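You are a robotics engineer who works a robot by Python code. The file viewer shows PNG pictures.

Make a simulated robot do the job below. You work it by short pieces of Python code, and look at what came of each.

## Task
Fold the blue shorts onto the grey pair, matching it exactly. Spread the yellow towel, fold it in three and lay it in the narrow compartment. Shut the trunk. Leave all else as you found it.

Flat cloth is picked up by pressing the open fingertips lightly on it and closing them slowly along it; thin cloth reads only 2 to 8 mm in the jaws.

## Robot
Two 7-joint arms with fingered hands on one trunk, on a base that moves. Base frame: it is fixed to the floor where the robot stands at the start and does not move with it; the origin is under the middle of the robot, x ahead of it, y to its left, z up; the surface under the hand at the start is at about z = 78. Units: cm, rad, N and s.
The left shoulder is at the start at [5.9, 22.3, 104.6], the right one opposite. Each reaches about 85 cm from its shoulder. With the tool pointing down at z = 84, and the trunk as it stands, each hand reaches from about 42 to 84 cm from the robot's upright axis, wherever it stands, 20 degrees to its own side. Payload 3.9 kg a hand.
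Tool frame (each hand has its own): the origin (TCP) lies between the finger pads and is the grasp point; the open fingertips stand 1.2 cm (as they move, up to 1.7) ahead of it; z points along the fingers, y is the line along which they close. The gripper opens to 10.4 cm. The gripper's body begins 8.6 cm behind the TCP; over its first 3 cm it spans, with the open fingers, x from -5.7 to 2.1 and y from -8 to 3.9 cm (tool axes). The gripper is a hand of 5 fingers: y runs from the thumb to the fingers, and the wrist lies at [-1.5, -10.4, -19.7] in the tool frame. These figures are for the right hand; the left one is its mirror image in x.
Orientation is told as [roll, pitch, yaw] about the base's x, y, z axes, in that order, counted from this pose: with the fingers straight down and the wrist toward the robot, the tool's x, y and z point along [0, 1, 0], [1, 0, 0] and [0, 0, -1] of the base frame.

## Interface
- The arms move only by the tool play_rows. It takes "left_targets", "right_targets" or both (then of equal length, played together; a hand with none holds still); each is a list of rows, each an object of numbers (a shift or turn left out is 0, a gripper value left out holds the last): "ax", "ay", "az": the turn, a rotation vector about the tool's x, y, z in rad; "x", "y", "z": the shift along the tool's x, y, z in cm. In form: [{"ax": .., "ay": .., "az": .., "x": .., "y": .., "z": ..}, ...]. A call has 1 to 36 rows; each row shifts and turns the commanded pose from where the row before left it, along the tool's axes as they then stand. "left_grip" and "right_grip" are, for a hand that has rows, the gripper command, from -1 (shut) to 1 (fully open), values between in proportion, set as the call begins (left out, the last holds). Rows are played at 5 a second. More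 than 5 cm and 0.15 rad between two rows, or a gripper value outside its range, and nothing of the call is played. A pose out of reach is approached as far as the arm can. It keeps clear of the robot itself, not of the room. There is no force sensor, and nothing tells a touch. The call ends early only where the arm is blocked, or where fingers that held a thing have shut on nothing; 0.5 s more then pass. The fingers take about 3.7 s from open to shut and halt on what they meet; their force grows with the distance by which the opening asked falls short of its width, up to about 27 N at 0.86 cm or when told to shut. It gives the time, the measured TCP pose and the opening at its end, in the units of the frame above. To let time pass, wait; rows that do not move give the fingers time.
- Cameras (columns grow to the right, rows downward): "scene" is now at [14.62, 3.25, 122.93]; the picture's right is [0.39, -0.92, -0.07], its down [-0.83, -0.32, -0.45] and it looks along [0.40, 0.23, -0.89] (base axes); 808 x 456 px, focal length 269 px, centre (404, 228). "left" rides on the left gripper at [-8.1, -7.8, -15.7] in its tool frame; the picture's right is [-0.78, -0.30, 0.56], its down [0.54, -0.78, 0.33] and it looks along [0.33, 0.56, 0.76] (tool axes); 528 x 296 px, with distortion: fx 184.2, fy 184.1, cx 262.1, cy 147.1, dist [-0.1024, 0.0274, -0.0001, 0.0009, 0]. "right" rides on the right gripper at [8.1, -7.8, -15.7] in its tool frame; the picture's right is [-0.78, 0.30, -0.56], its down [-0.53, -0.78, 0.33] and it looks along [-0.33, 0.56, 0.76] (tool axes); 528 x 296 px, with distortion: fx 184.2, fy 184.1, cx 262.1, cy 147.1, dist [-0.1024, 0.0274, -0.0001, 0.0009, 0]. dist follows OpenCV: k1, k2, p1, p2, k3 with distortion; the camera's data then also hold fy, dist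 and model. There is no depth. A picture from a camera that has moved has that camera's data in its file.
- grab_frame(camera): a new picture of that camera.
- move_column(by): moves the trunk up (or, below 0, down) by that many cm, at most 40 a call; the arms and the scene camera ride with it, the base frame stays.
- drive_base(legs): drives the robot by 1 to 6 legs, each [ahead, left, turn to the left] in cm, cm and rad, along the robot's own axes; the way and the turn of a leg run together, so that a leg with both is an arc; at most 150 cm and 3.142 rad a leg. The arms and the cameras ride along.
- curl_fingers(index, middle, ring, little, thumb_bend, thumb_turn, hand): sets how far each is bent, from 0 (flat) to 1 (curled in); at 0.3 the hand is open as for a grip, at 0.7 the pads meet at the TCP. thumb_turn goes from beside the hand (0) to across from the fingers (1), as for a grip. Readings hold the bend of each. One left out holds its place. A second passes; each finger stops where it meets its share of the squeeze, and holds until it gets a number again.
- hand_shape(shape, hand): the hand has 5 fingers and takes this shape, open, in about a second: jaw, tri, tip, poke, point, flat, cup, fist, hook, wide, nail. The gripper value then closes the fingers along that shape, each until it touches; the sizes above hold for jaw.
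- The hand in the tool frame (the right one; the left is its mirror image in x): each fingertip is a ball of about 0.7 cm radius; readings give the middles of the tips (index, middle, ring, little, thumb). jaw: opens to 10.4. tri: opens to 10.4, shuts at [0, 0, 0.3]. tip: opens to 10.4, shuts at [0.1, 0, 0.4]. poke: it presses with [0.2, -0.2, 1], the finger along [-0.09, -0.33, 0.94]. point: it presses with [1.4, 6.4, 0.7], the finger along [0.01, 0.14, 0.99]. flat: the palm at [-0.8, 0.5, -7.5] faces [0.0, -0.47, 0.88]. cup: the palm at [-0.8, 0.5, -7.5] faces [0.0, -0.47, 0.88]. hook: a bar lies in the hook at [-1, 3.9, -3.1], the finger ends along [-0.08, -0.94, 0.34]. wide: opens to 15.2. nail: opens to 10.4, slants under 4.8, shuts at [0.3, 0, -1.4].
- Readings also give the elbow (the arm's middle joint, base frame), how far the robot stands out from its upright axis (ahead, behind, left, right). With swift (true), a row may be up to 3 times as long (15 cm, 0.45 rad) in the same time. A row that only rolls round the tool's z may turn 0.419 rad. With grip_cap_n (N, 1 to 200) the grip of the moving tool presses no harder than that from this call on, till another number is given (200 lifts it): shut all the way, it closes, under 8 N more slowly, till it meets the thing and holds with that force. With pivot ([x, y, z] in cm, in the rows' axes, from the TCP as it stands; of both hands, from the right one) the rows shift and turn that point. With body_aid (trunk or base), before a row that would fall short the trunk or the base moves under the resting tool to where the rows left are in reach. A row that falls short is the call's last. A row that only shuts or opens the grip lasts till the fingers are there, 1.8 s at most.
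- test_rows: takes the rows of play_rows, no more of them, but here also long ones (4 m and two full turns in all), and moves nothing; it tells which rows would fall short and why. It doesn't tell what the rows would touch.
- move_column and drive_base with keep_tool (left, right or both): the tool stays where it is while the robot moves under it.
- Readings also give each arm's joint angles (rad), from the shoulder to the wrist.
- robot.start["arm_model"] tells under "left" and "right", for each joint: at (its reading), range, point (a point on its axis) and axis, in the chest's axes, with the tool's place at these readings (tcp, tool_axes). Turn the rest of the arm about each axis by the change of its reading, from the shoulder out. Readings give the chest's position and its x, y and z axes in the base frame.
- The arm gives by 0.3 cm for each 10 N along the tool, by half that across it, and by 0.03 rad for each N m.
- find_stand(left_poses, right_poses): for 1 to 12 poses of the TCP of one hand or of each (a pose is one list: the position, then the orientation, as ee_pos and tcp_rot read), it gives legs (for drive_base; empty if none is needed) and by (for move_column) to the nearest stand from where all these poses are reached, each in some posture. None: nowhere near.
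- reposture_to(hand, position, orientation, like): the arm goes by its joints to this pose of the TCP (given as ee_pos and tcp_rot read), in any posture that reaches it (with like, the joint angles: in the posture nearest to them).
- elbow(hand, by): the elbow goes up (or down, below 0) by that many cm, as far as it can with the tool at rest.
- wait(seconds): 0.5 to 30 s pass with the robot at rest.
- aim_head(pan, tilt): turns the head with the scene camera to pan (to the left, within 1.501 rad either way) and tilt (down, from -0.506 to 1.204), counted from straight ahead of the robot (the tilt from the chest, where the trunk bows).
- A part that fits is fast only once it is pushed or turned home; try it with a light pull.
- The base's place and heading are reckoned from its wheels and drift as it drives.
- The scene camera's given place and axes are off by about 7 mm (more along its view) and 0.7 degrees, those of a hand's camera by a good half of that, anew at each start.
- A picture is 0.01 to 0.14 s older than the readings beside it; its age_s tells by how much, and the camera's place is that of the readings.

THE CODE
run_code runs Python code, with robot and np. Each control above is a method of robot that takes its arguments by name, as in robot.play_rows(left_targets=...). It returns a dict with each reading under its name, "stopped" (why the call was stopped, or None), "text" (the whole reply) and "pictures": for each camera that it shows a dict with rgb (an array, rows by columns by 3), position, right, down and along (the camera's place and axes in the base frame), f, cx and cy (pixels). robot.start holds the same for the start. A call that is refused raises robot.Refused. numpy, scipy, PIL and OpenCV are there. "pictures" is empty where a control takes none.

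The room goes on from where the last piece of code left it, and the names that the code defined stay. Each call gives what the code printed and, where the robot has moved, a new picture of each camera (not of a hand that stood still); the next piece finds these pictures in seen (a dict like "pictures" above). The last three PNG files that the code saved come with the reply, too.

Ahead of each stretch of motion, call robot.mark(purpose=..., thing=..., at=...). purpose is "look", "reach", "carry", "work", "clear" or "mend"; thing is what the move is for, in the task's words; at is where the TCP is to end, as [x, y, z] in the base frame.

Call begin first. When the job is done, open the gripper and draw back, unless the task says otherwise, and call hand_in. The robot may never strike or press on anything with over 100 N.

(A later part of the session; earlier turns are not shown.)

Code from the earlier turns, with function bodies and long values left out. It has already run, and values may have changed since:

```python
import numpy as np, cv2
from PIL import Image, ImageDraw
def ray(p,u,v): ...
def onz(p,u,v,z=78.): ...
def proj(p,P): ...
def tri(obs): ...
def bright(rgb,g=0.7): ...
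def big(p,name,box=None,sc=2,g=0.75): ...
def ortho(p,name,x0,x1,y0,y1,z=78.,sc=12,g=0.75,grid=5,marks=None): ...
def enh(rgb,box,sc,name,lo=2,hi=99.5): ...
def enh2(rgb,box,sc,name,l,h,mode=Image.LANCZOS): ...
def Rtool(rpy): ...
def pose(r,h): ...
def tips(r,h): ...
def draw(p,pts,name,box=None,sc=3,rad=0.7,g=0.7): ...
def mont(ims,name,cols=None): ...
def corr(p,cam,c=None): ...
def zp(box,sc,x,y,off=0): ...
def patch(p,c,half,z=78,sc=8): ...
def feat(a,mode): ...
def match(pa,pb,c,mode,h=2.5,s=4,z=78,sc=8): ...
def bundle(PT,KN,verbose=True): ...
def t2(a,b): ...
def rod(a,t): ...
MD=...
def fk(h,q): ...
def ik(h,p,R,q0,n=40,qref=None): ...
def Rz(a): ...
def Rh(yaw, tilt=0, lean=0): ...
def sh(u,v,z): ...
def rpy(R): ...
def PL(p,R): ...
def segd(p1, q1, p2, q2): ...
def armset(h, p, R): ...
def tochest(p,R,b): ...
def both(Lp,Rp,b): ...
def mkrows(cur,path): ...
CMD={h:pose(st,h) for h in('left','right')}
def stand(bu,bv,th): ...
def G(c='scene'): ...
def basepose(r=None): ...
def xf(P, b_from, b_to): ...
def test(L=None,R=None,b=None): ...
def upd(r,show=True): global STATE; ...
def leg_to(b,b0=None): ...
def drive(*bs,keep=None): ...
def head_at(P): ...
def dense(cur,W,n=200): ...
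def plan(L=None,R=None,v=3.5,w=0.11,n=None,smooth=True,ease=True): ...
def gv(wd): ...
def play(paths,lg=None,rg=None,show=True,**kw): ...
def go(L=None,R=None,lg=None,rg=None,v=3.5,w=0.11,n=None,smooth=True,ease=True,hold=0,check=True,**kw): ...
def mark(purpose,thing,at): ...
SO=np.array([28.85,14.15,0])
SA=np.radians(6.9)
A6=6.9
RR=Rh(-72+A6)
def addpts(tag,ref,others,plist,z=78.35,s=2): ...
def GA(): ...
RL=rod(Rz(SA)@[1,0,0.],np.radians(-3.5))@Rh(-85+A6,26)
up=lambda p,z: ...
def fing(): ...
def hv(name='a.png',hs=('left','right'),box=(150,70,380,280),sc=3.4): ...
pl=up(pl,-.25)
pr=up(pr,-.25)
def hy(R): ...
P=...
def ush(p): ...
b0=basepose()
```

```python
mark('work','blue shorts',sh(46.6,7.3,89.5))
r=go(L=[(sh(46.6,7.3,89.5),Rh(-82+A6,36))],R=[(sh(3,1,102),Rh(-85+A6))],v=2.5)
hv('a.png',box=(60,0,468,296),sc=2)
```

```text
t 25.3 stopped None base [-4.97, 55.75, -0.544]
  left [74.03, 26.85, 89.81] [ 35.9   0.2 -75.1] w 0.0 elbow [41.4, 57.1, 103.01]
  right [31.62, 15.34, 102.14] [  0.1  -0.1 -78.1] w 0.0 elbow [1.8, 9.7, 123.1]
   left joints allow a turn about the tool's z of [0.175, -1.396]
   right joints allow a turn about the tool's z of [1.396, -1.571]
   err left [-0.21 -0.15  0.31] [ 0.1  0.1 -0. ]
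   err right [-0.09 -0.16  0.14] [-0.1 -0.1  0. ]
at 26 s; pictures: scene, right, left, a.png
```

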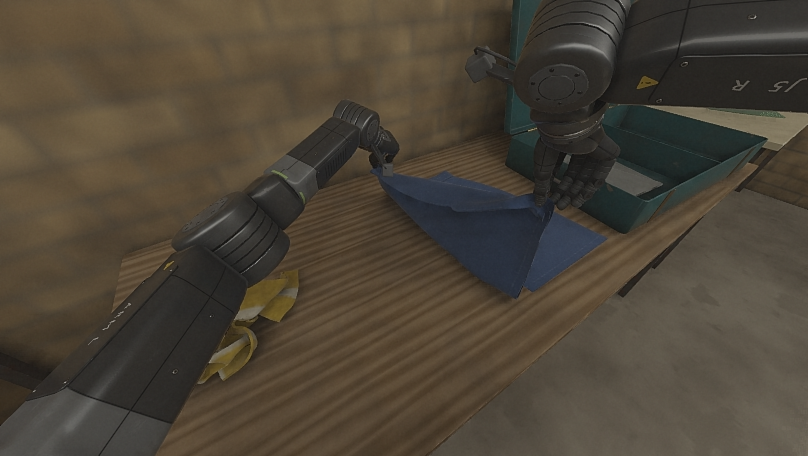

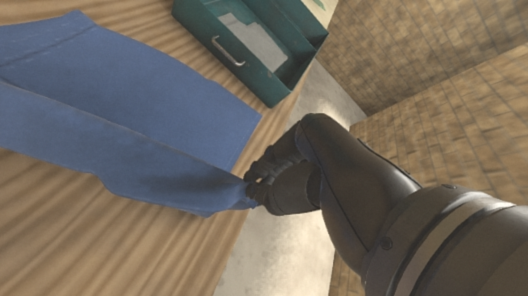

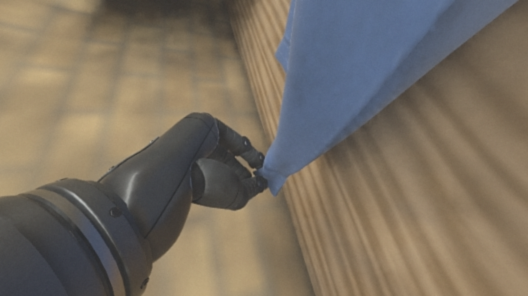

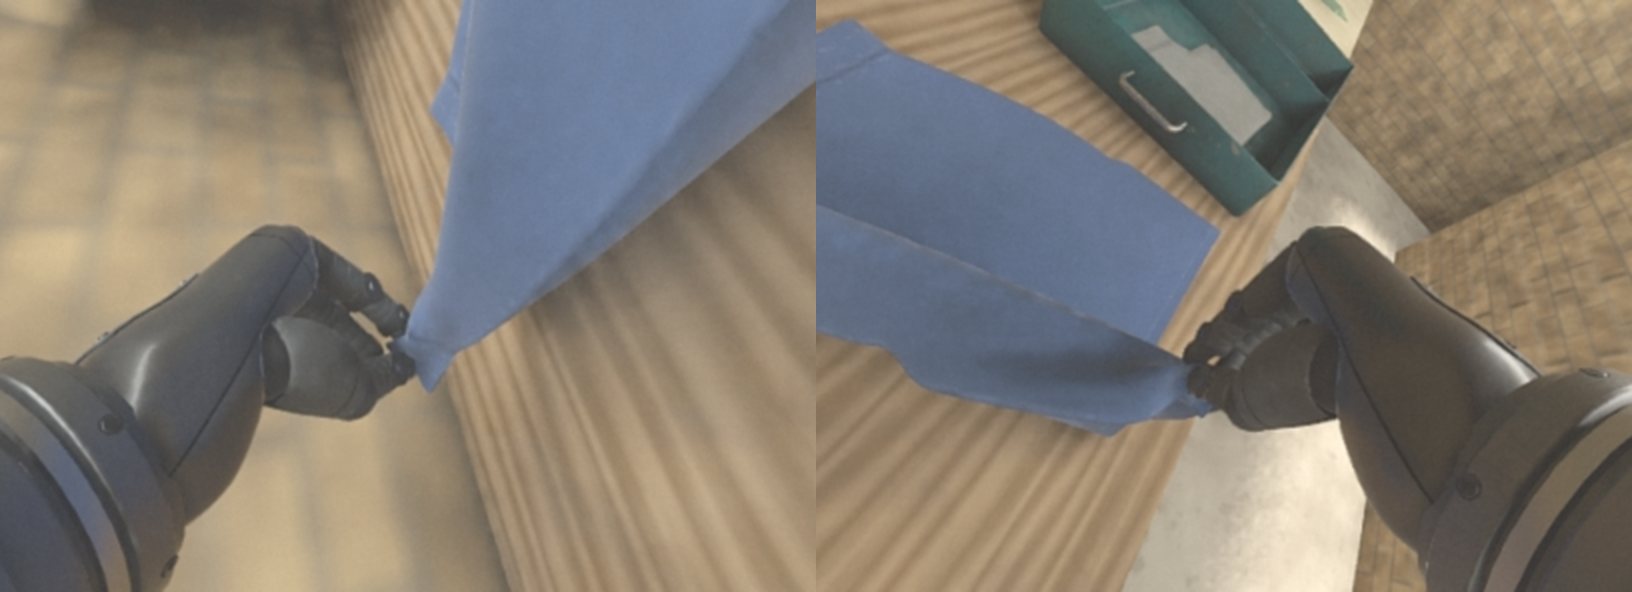

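```python
b0=basepose();b2=np.r_[(np.r_[b0[:2],0]+Rz(SA)@[0,-28,0])[:2],b0[2]]
mark('work','blue shorts',CMD['left'][0])
r=drive(b2,keep='both')
S5=GA()
mont([ortho(corr(S5['scene'],'scene'),None,15,90,-30,40,78.45,11),ortho(corr(S5['right'],'right'),None,15,90,-30,40,78.45,11,g=1)],'a.png')
```

```text
t 32.4 stopped None base [-1.39, 28.53, -0.544]
  left [73.95, 27.72, 89.73] [ 36.1  -0.1 -75.1] w 0.0 elbow [44.2, 59.3, 99.7]
  right [31.52, 16.22, 102.15] [  0.1  -0.2 -78.1] w 0.0 elbow [14.4, -0.7, 127.6]
at 33 s; pictures: scene, right, left, a.png
```

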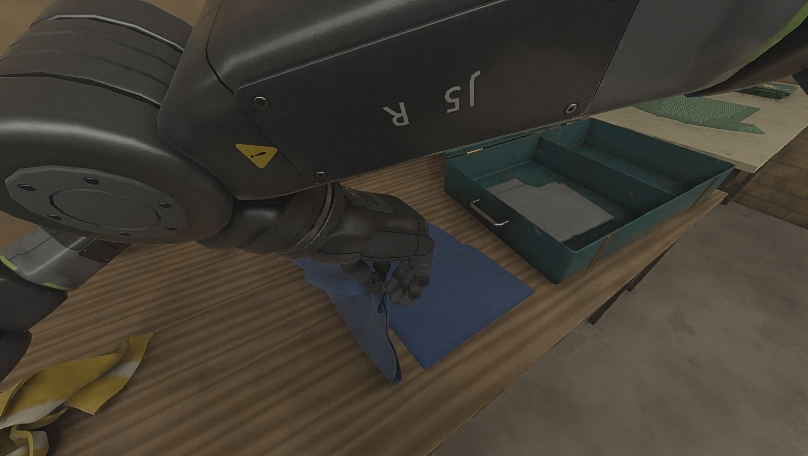

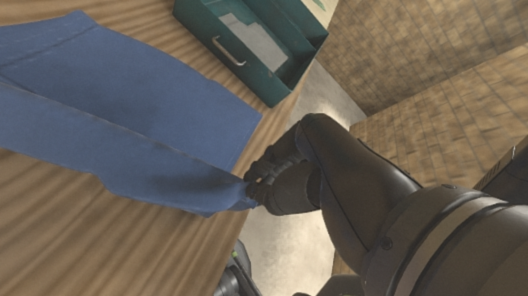

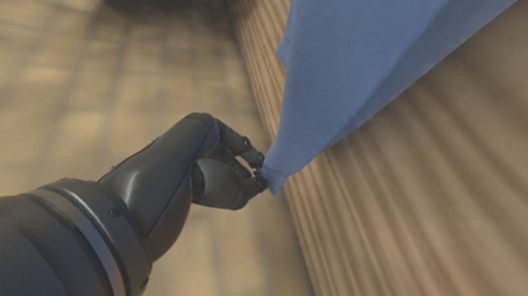

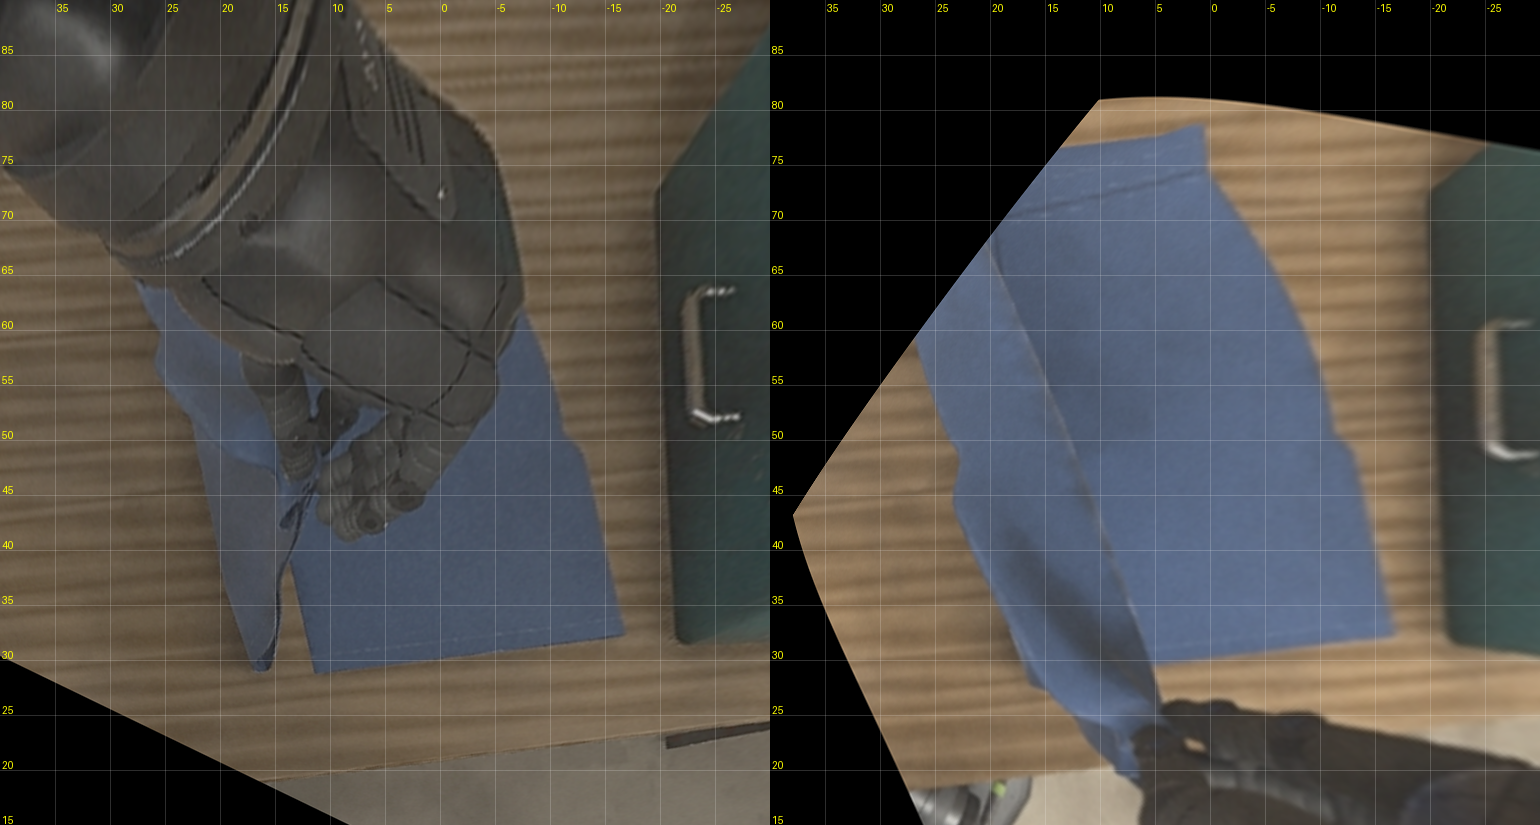

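```python
SO=np.array([28.45,14.8,0]);SA=np.radians(6.8);A6=6.8
print(ush(CMD['left'][0]),ush(CMD['right'][0]))
mark('work','blue shorts',sh(46.6,-2,91.5))
r=go(L=[(sh(46.7,3,91.3),Rh(-84+A6,34)),(sh(46.7,-2,91.5),Rh(-86+A6,32))],R=[(sh(3,-1,103.7),Rh(-88+A6)),(sh(3,-5.5,103),Rh(-92+A6))],v=2)
p=G();big(p,'a.png',(250,150,560,420),4)
```

```text
[46.71  7.44 89.73] [  3.22   1.05 102.15]
t 35.2 stopped None base [-1.39, 28.54, -0.544]
  left [75.04, 18.38, 91.54] [ 32.3   0.2 -79. ] w 0.0 elbow [47.3, 50.6, 100.2]
  right [32.06, 9.73, 102.97] [ -0.1   0.  -85.1] w 0.0 elbow [11.9, -4.2, 128.5]
   left joints allow a turn about the tool's z of [1.222, -2.967]
   right joints allow a turn about the tool's z of [4.014, -2.269]
   err left [-0.02  0.04  0.04] [ 0.2 -0.3  0.2]
   err right [-0.02  0.04 -0.03] [-0.   0.1  0.1]
at 36 s; pictures: scene, right, left, a.png
```

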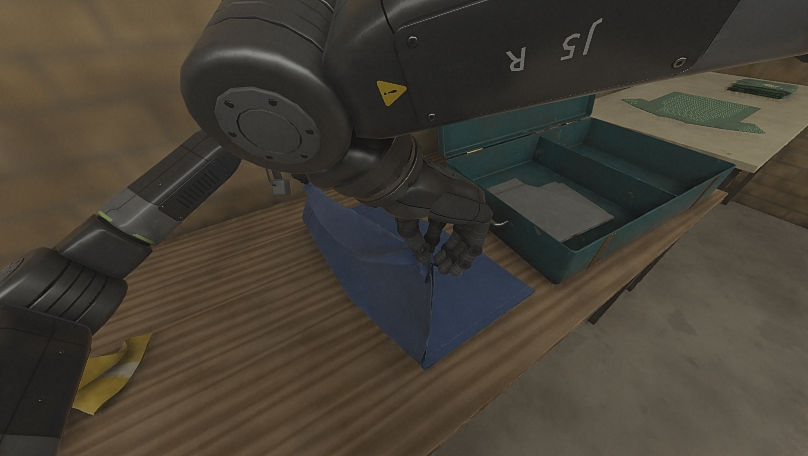

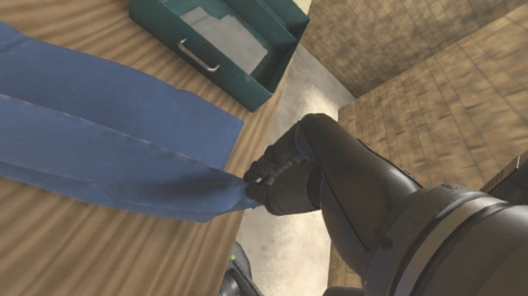

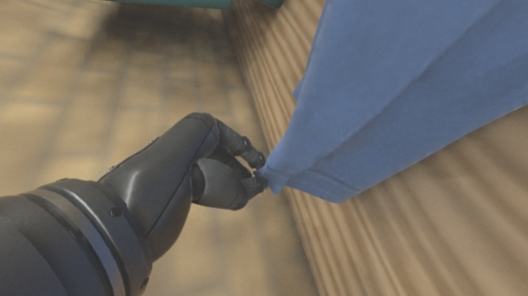

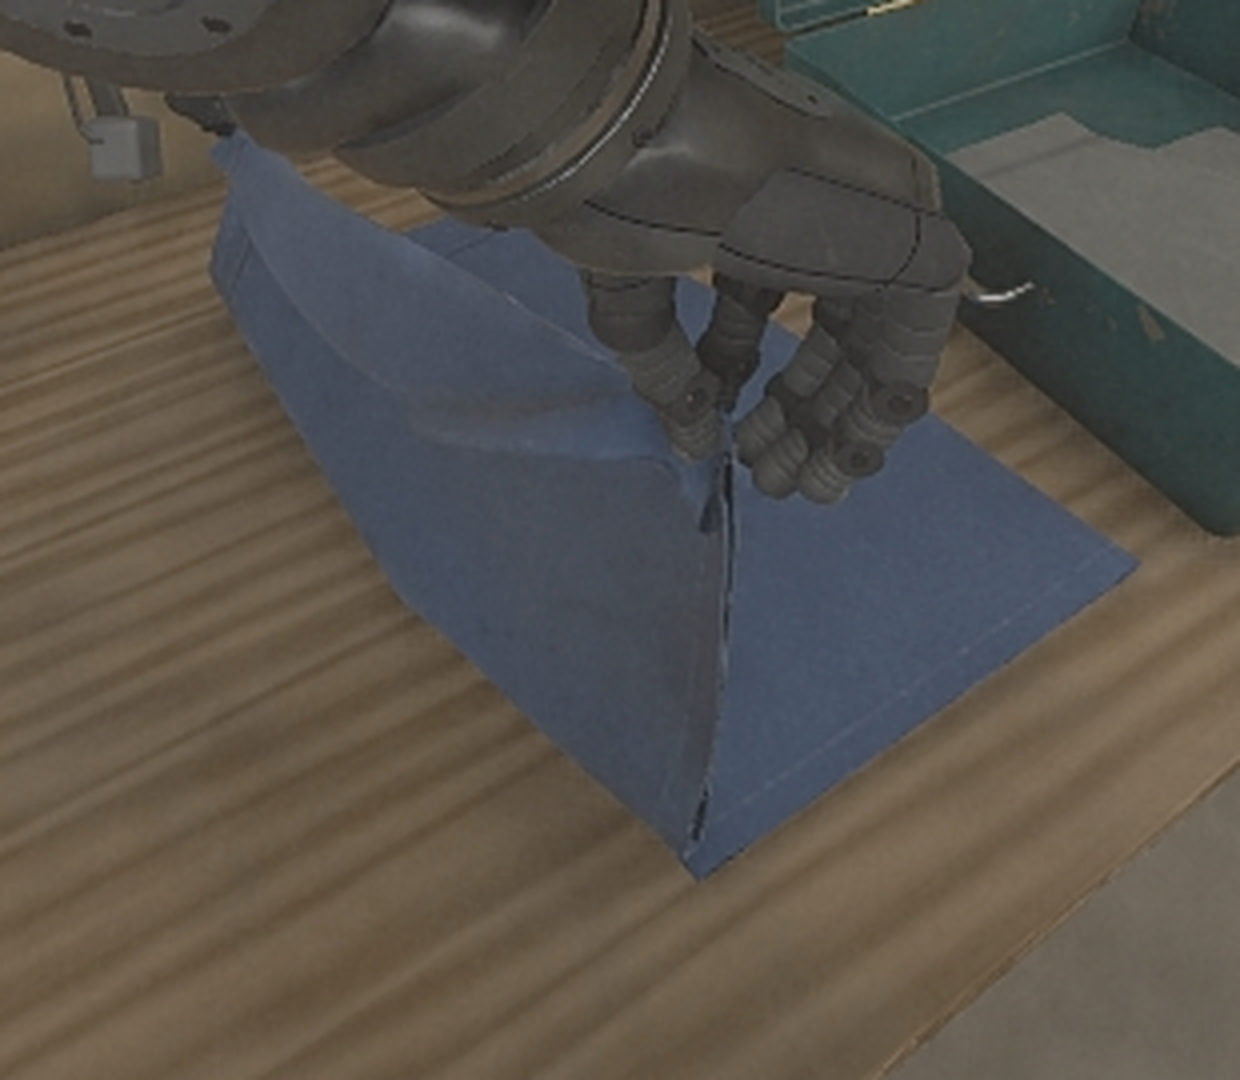

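```python
mark('work','blue shorts',sh(46.7,-13.7,82))
r=go(L=[(sh(46.7,-4.5,90.5),Rh(-87+A6,32)),(sh(46.7,-9,87.3),Rh(-89+A6,31)),(sh(46.7,-13.7,82),Rh(-91+A6,29))],
     R=[(sh(3,-9.5,100.2),Rh(-94+A6)),(sh(3,-17.5,93.3),Rh(-99+A6)),(sh(3,-25.8,83),Rh(-105+A6))],v=2)
S6=GA()
mont([ortho(corr(S6['scene'],'scene'),None,20,85,-25,30,78.8,14),ortho(corr(S6['right'],'right'),None,20,85,-25,30,78.8,14,g=1)],'a.png')
hv('b.png',box=(60,0,468,296),sc=2)
```

```text
t 39.7 stopped None base [-1.39, 28.54, -0.544]
  left [76.45, 6.72, 81.94] [ 29.    0.1 -84.1] w 0.0 elbow [46.7, 38.8, 97.5]
  right [34.46, -10.47, 83.03] [  0.    0.1 -97.9] w 0.0 elbow [12.7, -15.4, 117.8]
   left joints allow a turn about the tool's z of [0.349, -2.094]
   right joints allow a turn about the tool's z of [4.014, -1.745]
   err left [ 0.01 -0.01 -0.06] [0.1 0.  0.1]
   err right [-0.02 -0.01  0.03] [ 0.1 -0.   0.3]
at 40 s; pictures: scene, right, left, a.png, b.png
```

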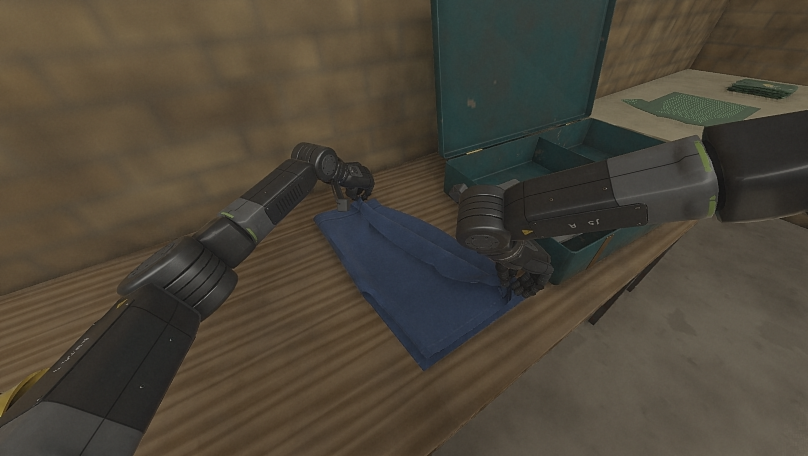

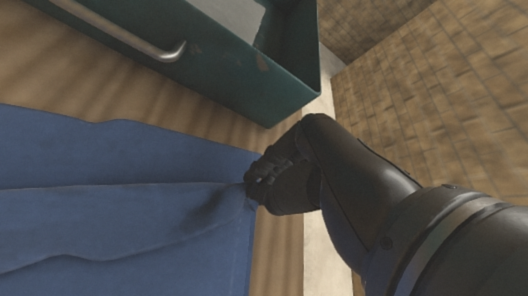

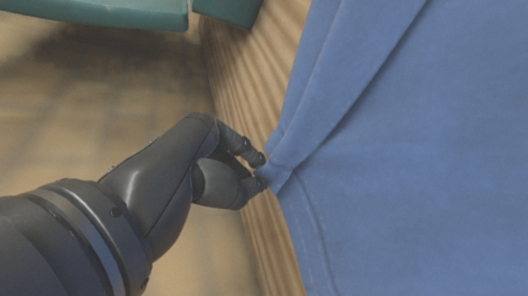

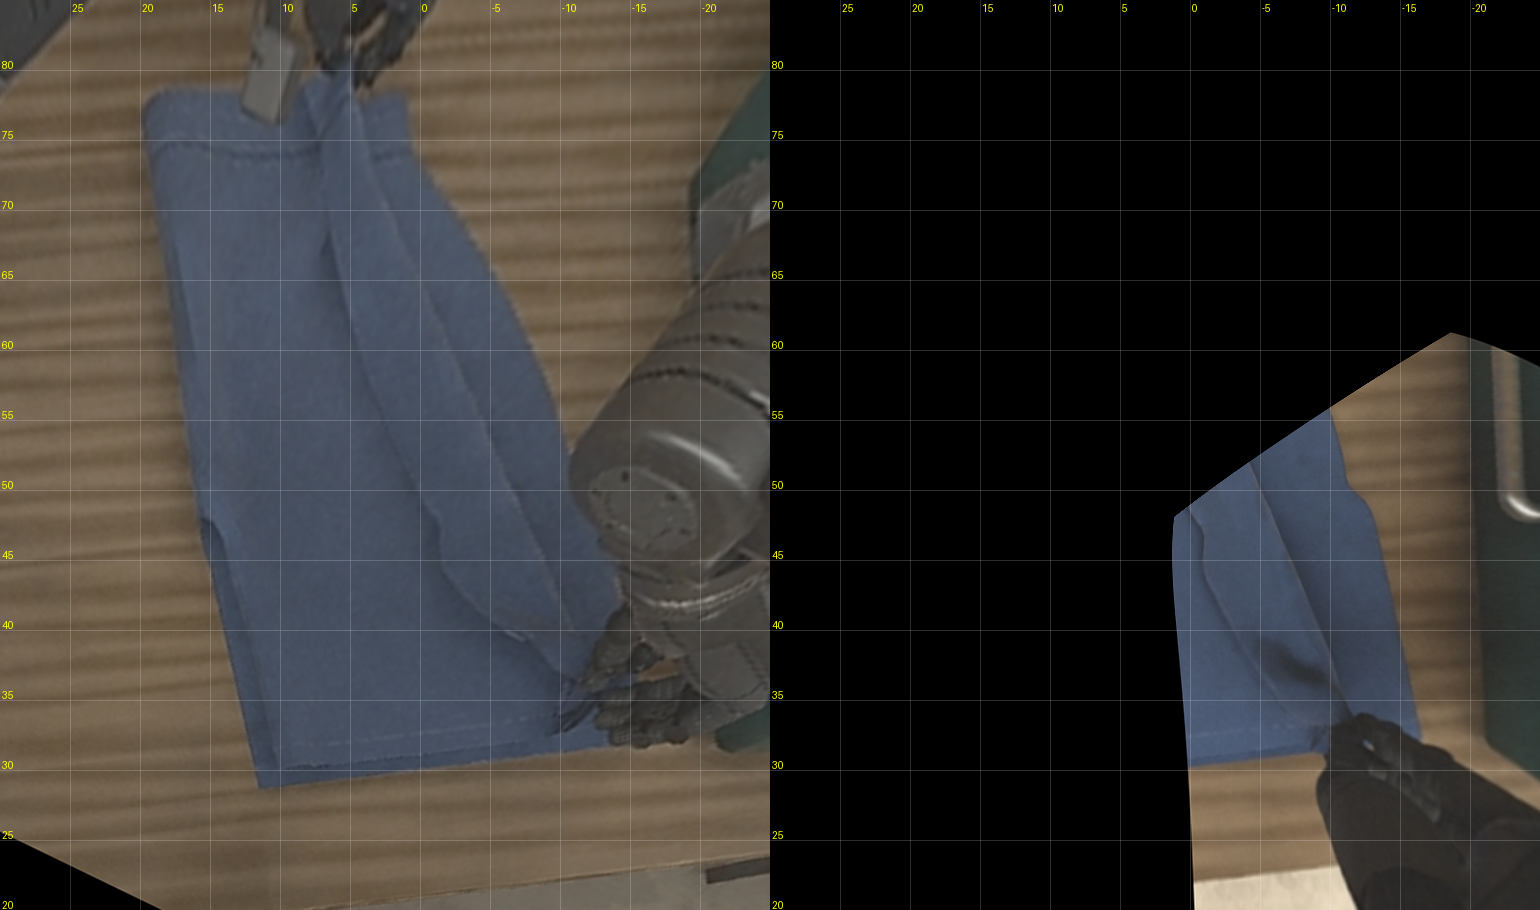

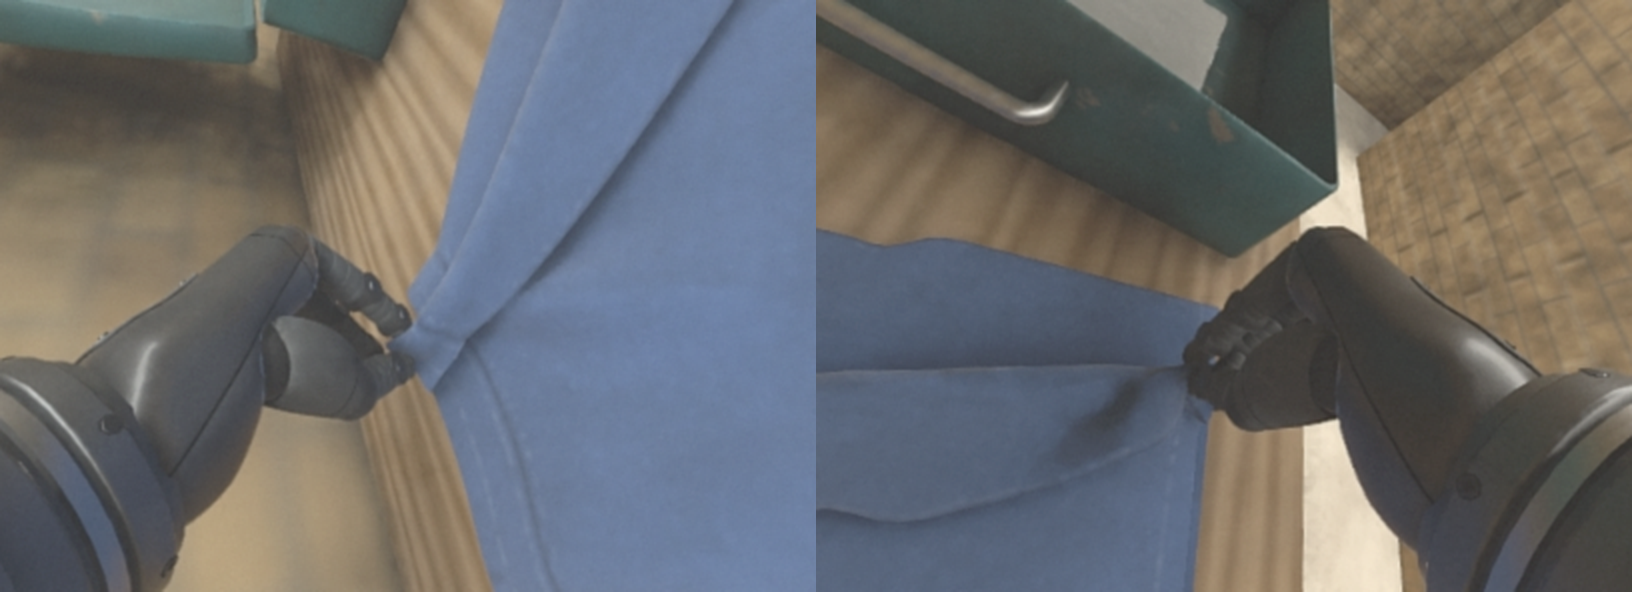

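```python
RL=Rh(-91+A6,29);RR=Rh(-105+A6)
mark('work','blue shorts',sh(46.7,-15,80.4))
r=go(L=[(sh(46.7,-15,80.4),RL)],R=[(sh(2.8,-27,80.3),RR)],v=1.2,show=False)
mark('clear','blue shorts',sh(46.7,-19,88))
r=go(L=[(sh(46.7,-15.8,80.4),RL)],R=[(sh(2.6,-27.8,80.3),RR)],n=4,lg=2.2,rg=2.2,show=False)
r=go(L=[(sh(46.7,-19,80.5),RL),(sh(46.7,-20.5,82.5),RL),(sh(46,-19,89),RL)],R=[(sh(2,-30.3,80.4),RR),(sh(2,-30.5,82.5),RR),(sh(2,-28,90),RR)],v=1.6)
S7=GA()
ortho(corr(S7['scene'],'scene'),'a.png',20,85,-25,30,78.8,14)
hv('b.png',box=(60,0,468,296),sc=2)
```

```text
t 48.7 stopped None base [-1.39, 28.53, -0.544]
  left [76.42, 1.36, 89.0] [ 29.1   0.1 -84.2] w 2.29 elbow [42.8, 27.6, 99.2]
  right [33.75, -12.8, 89.96] [ -0.1   0.1 -97.9] w 2.29 elbow [9.0, -17.0, 119.9]
   left joints allow a turn about the tool's z of [0.0, -1.745]
   right joints allow a turn about the tool's z of [4.189, -1.92]
   err left [ 0.04 -0.02  0.  ] [ 0.1 -0.1 -0. ]
   err right [-0.   -0.03 -0.04] [0.1 0.1 0.3]
at 49 s; pictures: scene, right, left, a.png, b.png
```

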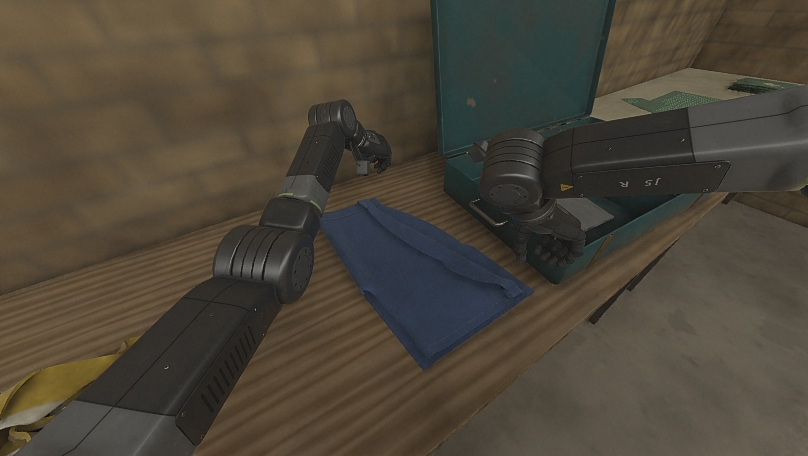

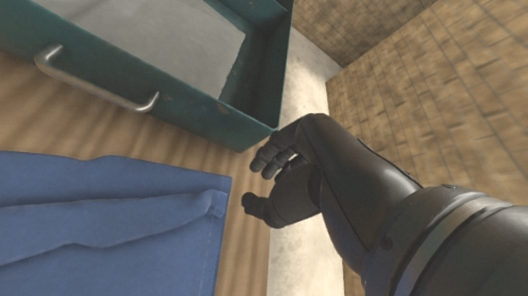

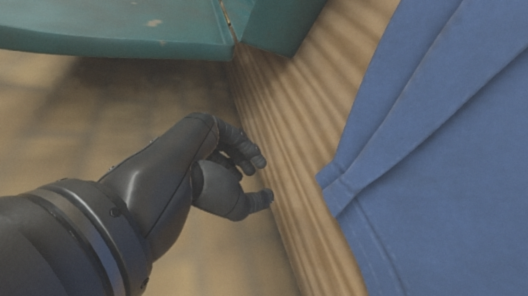

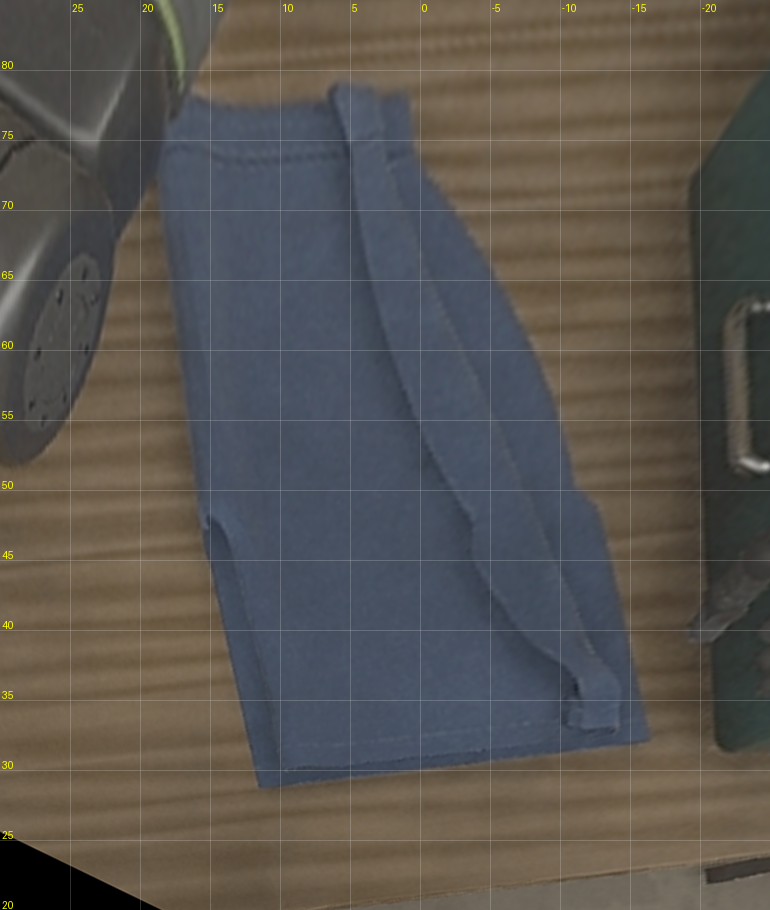

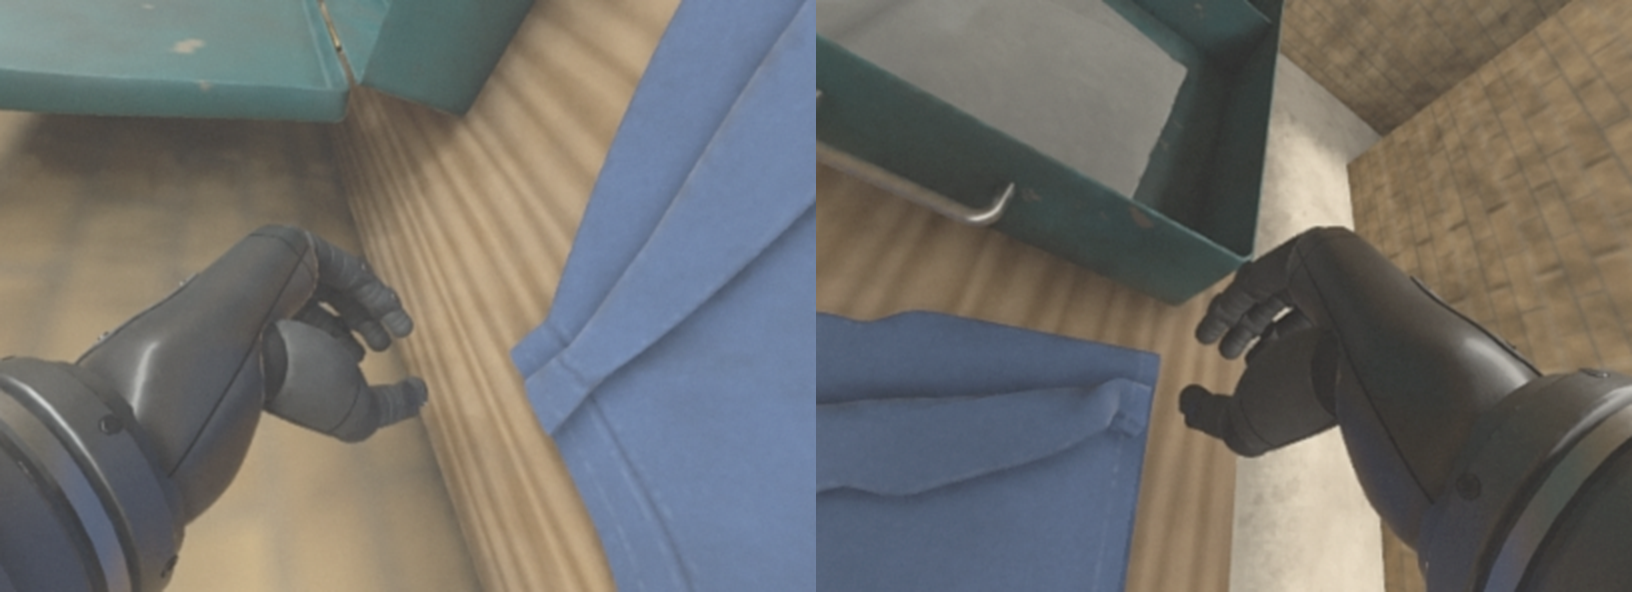

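```python
c7={c:corr(S7[c],c) for c in S7}; c6={c:corr(S6[c],c) for c in S6}; c5={c:corr(S5[c],c) for c in S5}
print('handle near bend',tri([(c7['right'],147,108),(c6['right'],172,58),(c7['scene'],495,223.5),(c5['right'],240,64)]))
print('handle far bend',tri([(c7['right'],39,61),(c7['scene'],471,203),(c5['right'],214,40)]))
print('trunk corner top',tri([(c7['right'],277,129),(c6['right'],320,94),(c5['scene'],572,252)]))
print('flap notch',tri([(c7['right'],71,243.5),(c7['scene'],*proj(c7['scene'],[48.1,-3.7,78.8])[0])]))
print('lower notch',tri([(c7['right'],90,160),(c7['scene'],*proj(c7['scene'],[50.1,-11.1,78.8])[0])]))
print('lower corner',tri([(c7['right'],231.5,177),(c7['scene'],*proj(c7['scene'],[32,-16.4,78.8])[0])]))
mont([ortho(c7['left'],None,50,82,-12,16,79.3,24,g=1,grid=2),ortho(c7['right'],None,26,58,-22,6,79.3,24,g=1,grid=2)],'a.png')
```

```text
handle near bend (array([ 46.79, -17.18,  85.49]), [array([-2.9,  2.1]), array([-1.1, -1.7]), array([ 1.6, -0.1]), array([0.2, 0.2])])
handle far bend (array([ 56.46, -17.34,  84.83]), [array([2.4, 1.9]), array([ 0. , -0.1]), array([-0.2, -0.6])])
trunk corner top (array([ 31.65, -21.33,  88.79]), [array([-1. ,  1.4]), array([-0.2,  0.1]), array([ 1.1, -0.9])])
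flap notch (array([47.12, -3.17, 79.97]), [array([-2.2,  0.9]), array([0.6, 0.3])])
lower notch (array([ 50.38, -11.56,  78.28]), [array([-1.6,  0.4]), array([0.6, 0.2])])
lower corner (array([ 32.11, -16.63,  78.51]), [array([-0.,  0.]), array([ 0., -0.])])
at 49 s; pictures: a.png
```

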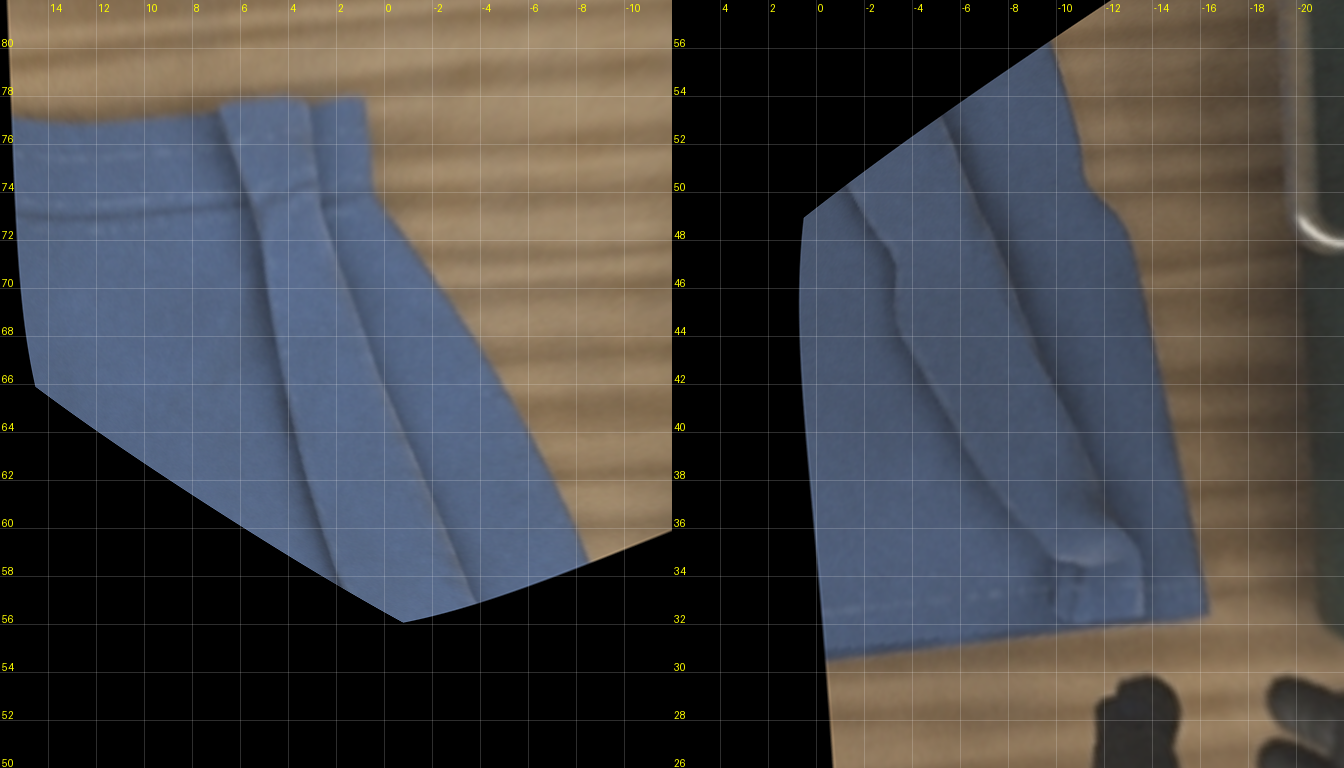

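```python
RL=Rh(-70,15);RR=Rh(-76)
nl,nr=hy(RL),hy(RR)
al=np.array([65.5,5.9,80.27])-1.85*nl; ar=np.array([39.5,-4.2,80.17])-1.85*nr
mark('mend','blue shorts',al+10.8*nl)
r=go(L=[(up(al,2)-nl*0.7,RL),(al,RL)],R=[(up(ar,2)-nr*.7,RR),(ar,RR)],v=2.5,hold=1)
fing()
r=go(L=[(al+5.5*nl,RL)],R=[(ar+5.3*nr,RR)],v=0.9)
hv('b.png',box=(60,0,468,296),sc=2)
```

```text
t 51.2 stopped None base [-1.39, 28.54, -0.544]
  left [64.86, 7.67, 80.21] [ 14.9   0.  -70. ] w 2.29 elbow [40.6, 36.8, 85.4]
  right [39.01, -2.3, 80.19] [ -0.1   0.  -76. ] w 2.29 elbow [17.0, -12.7, 113.9]
   left joints allow a turn about the tool's z of [1.222, -2.443]
   right joints allow a turn about the tool's z of [4.363, -1.571]
   err left [-0.01  0.03 -0.06] [-0.   0.1 -0. ]
   err right [-0.04  0.1   0.02] [-0.   0.1  0. ]
left [0.61, 0.61, 0.62, 0.61, 0.62, 1.0] 
 [[65.08  5.75 79.58]
 [66.63  6.3  80.02]
 [67.97  6.74 80.87]
 [64.24  9.42 79.82]]
right [0.62, 0.62, 0.62, 0.62, 0.61, 1.0] 
 [[40.1  -3.91 79.78]
 [38.37 -4.32 79.79]
 [36.88 -4.69 80.26]
 [38.49 -0.43 79.92]]
t 53.2 stopped None base [-1.39, 28.54, -0.544]
  left [66.71, 2.49, 80.22] [ 14.9   0.1 -70. ] w 2.29 elbow [42.2, 33.8, 89.4]
  right [40.26, -7.55, 80.16] [ -0.2   0.  -76. ] w 2.29 elbow [15.0, -15.6, 112.5]
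   left joints allow a turn about the tool's z of [0.698, -1.92]
   right joints allow a turn about the tool's z of [4.538, -1.571]
   err left [-0.04  0.02 -0.05] [ 0.1  0.1 -0. ]
   err right [-0.07 -0.   -0.01] [-0.1  0.2  0. ]
at 53 s; pictures: scene, right, left, b.png
```

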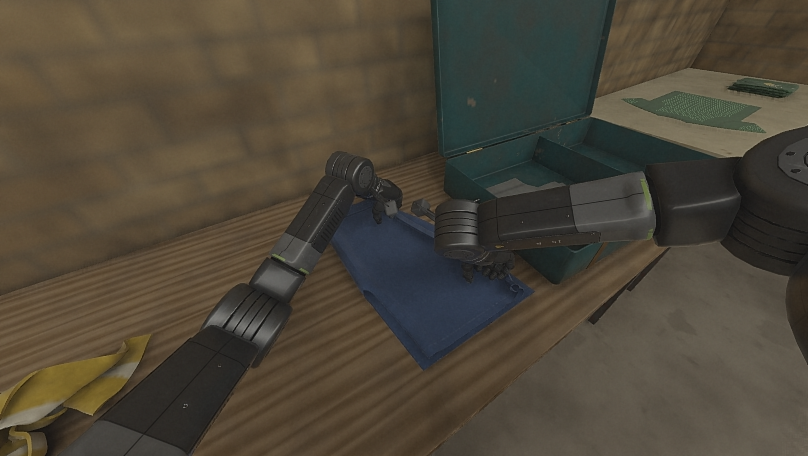

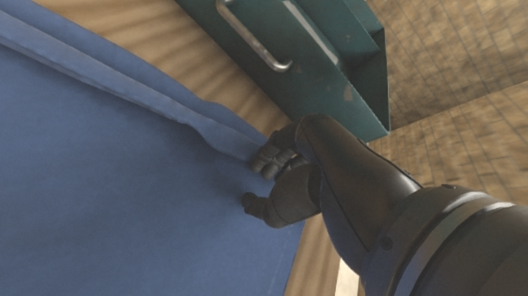

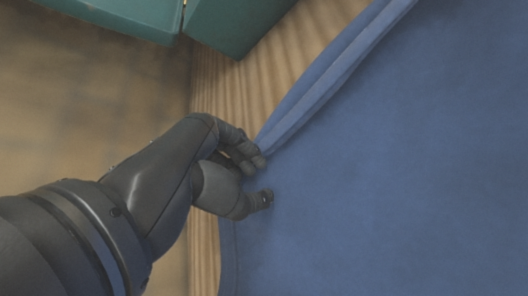

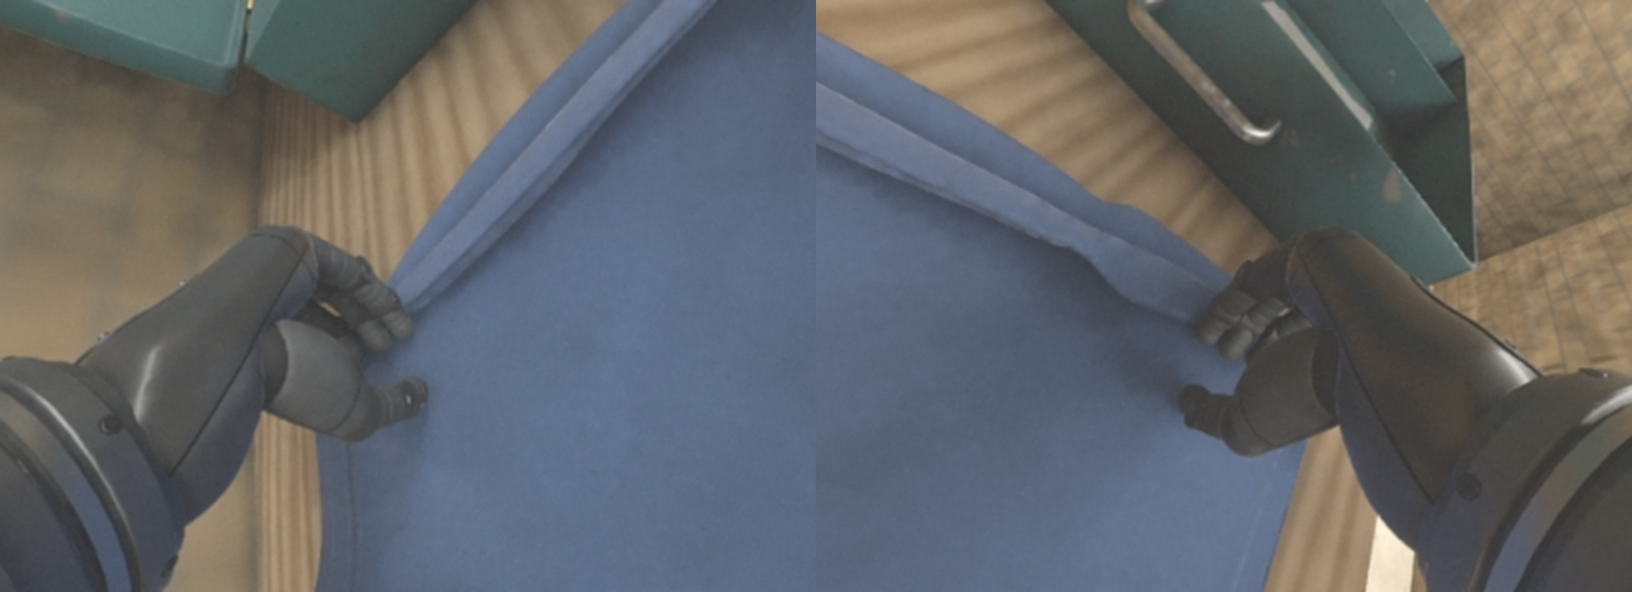

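```python
r=go(L=[(al+11.3*nl,RL),(up(al+11.5*nl,3),RL)],R=[(ar+10.6*nr,RR),(up(ar+10.2*nr,3),RR)],v=0.9)
S8=GA();c8={c:corr(S8[c],c) for c in S8}
ortho(c8['scene'],'a.png',20,85,-25,30,78.8,14)
hv('b.png',box=(60,0,468,296),sc=2)
```

```text
t 56.0 stopped None base [-1.39, 28.54, -0.544]
  left [68.76, -3.18, 83.25] [ 15.    0.1 -70. ] w 2.29 elbow [42.0, 27.7, 96.0]
  right [41.5, -12.35, 83.12] [ -0.1   0.  -76. ] w 2.29 elbow [13.0, -17.1, 113.6]
   left joints allow a turn about the tool's z of [0.175, -1.396]
   right joints allow a turn about the tool's z of [1.92, -1.571]
   err left [-0.04 -0.01 -0.02] [ 0.1  0.  -0. ]
   err right [-0.02 -0.05 -0.05] [-0.   0.1  0. ]
at 56 s; pictures: scene, right, left, a.png, b.png
```

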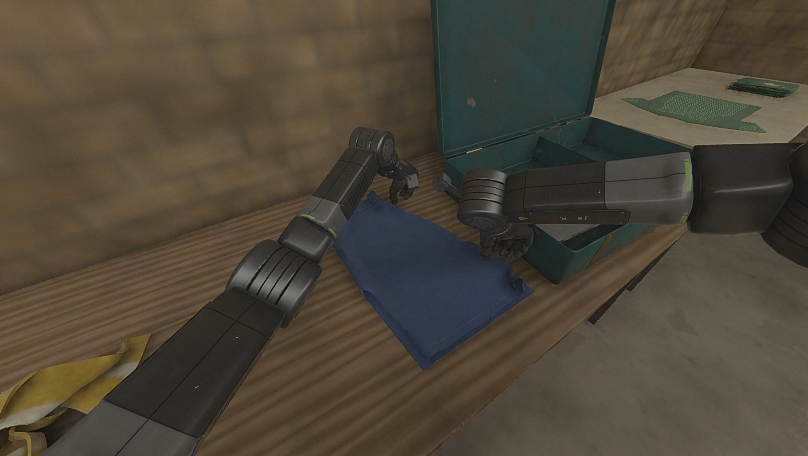

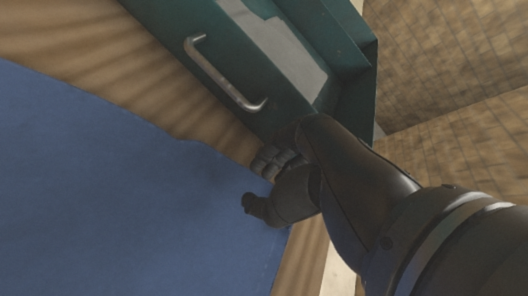

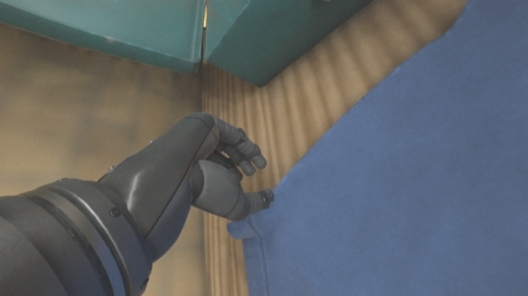

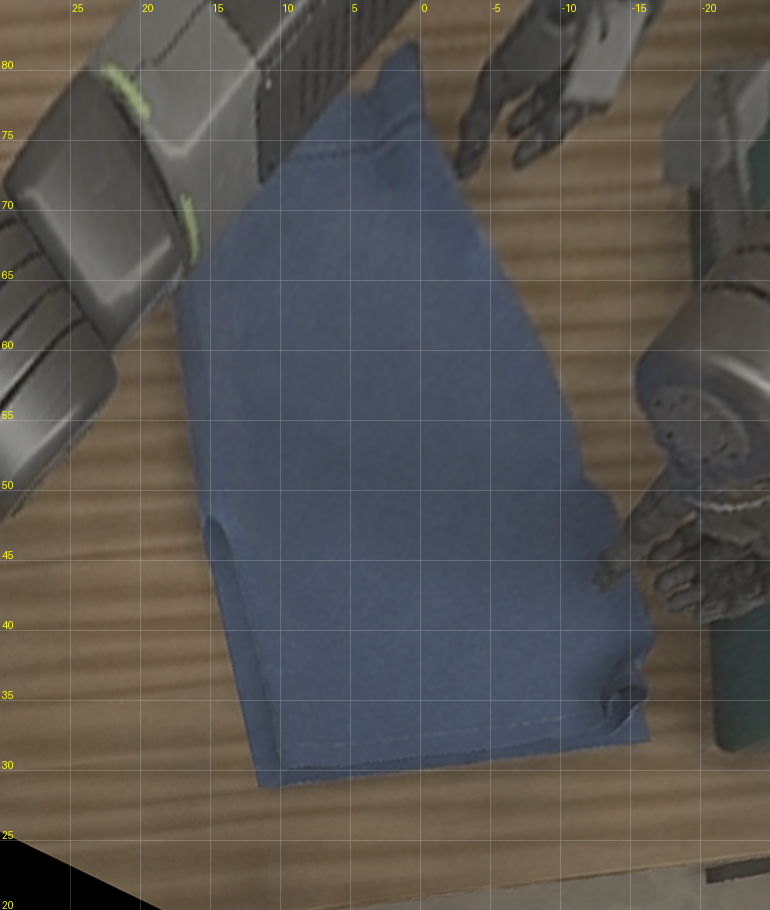

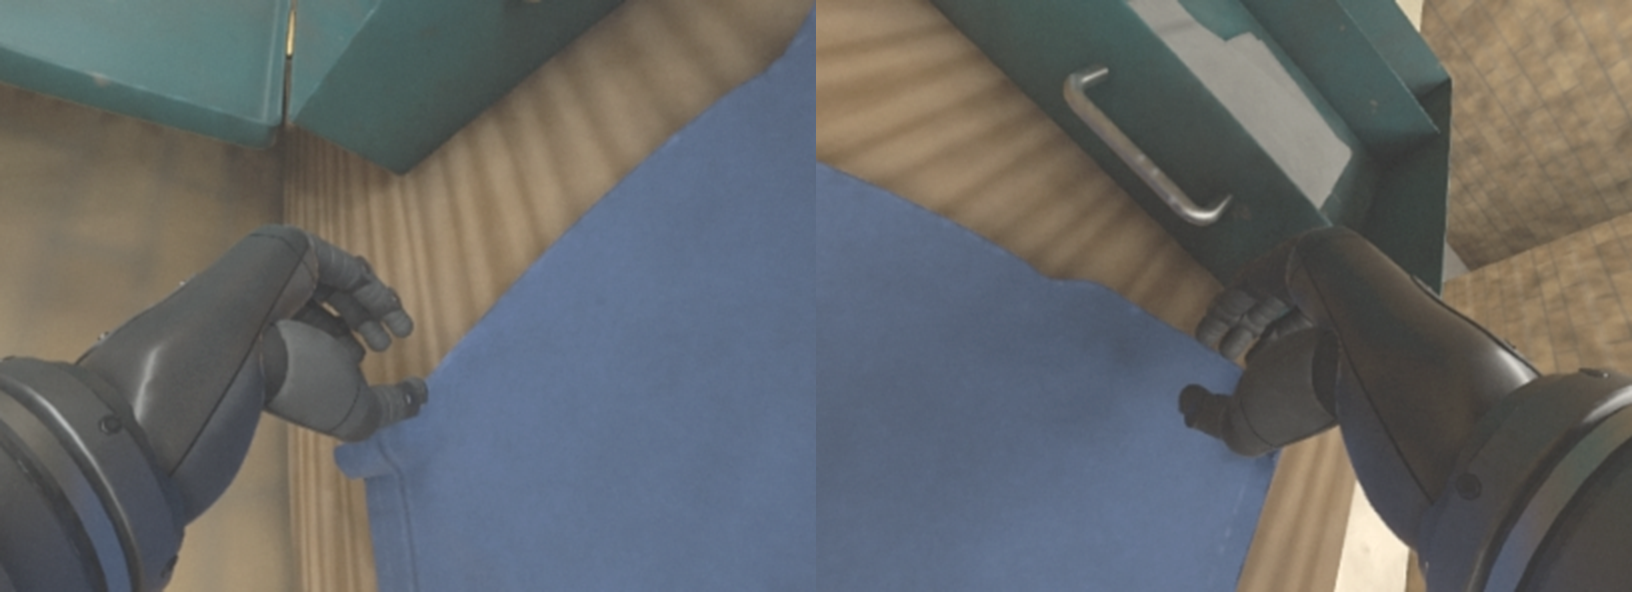

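```python
acc=np.mean([G()['rgb'].astype(float) for i in range(6)],0)
def crop(rgb,box,sc,g=0.6):
    im=Image.fromarray(bright(np.clip(rgb,0,255),g)).crop(box); return im.resize((int(im.width*sc),int(im.height*sc)),Image.LANCZOS)
mont([crop(acc,(485,250,545,310),11),crop(acc,(345,170,405,230),11)],'a.png')
print(tri([(c8['left'],228,228),(c8['scene'],371,192)]))
```

```text
(array([77.52,  2.1 , 81.66]), [array([1. , 0.1]), array([-0.1, -0.5])])
at 56 s; pictures: a.png
```

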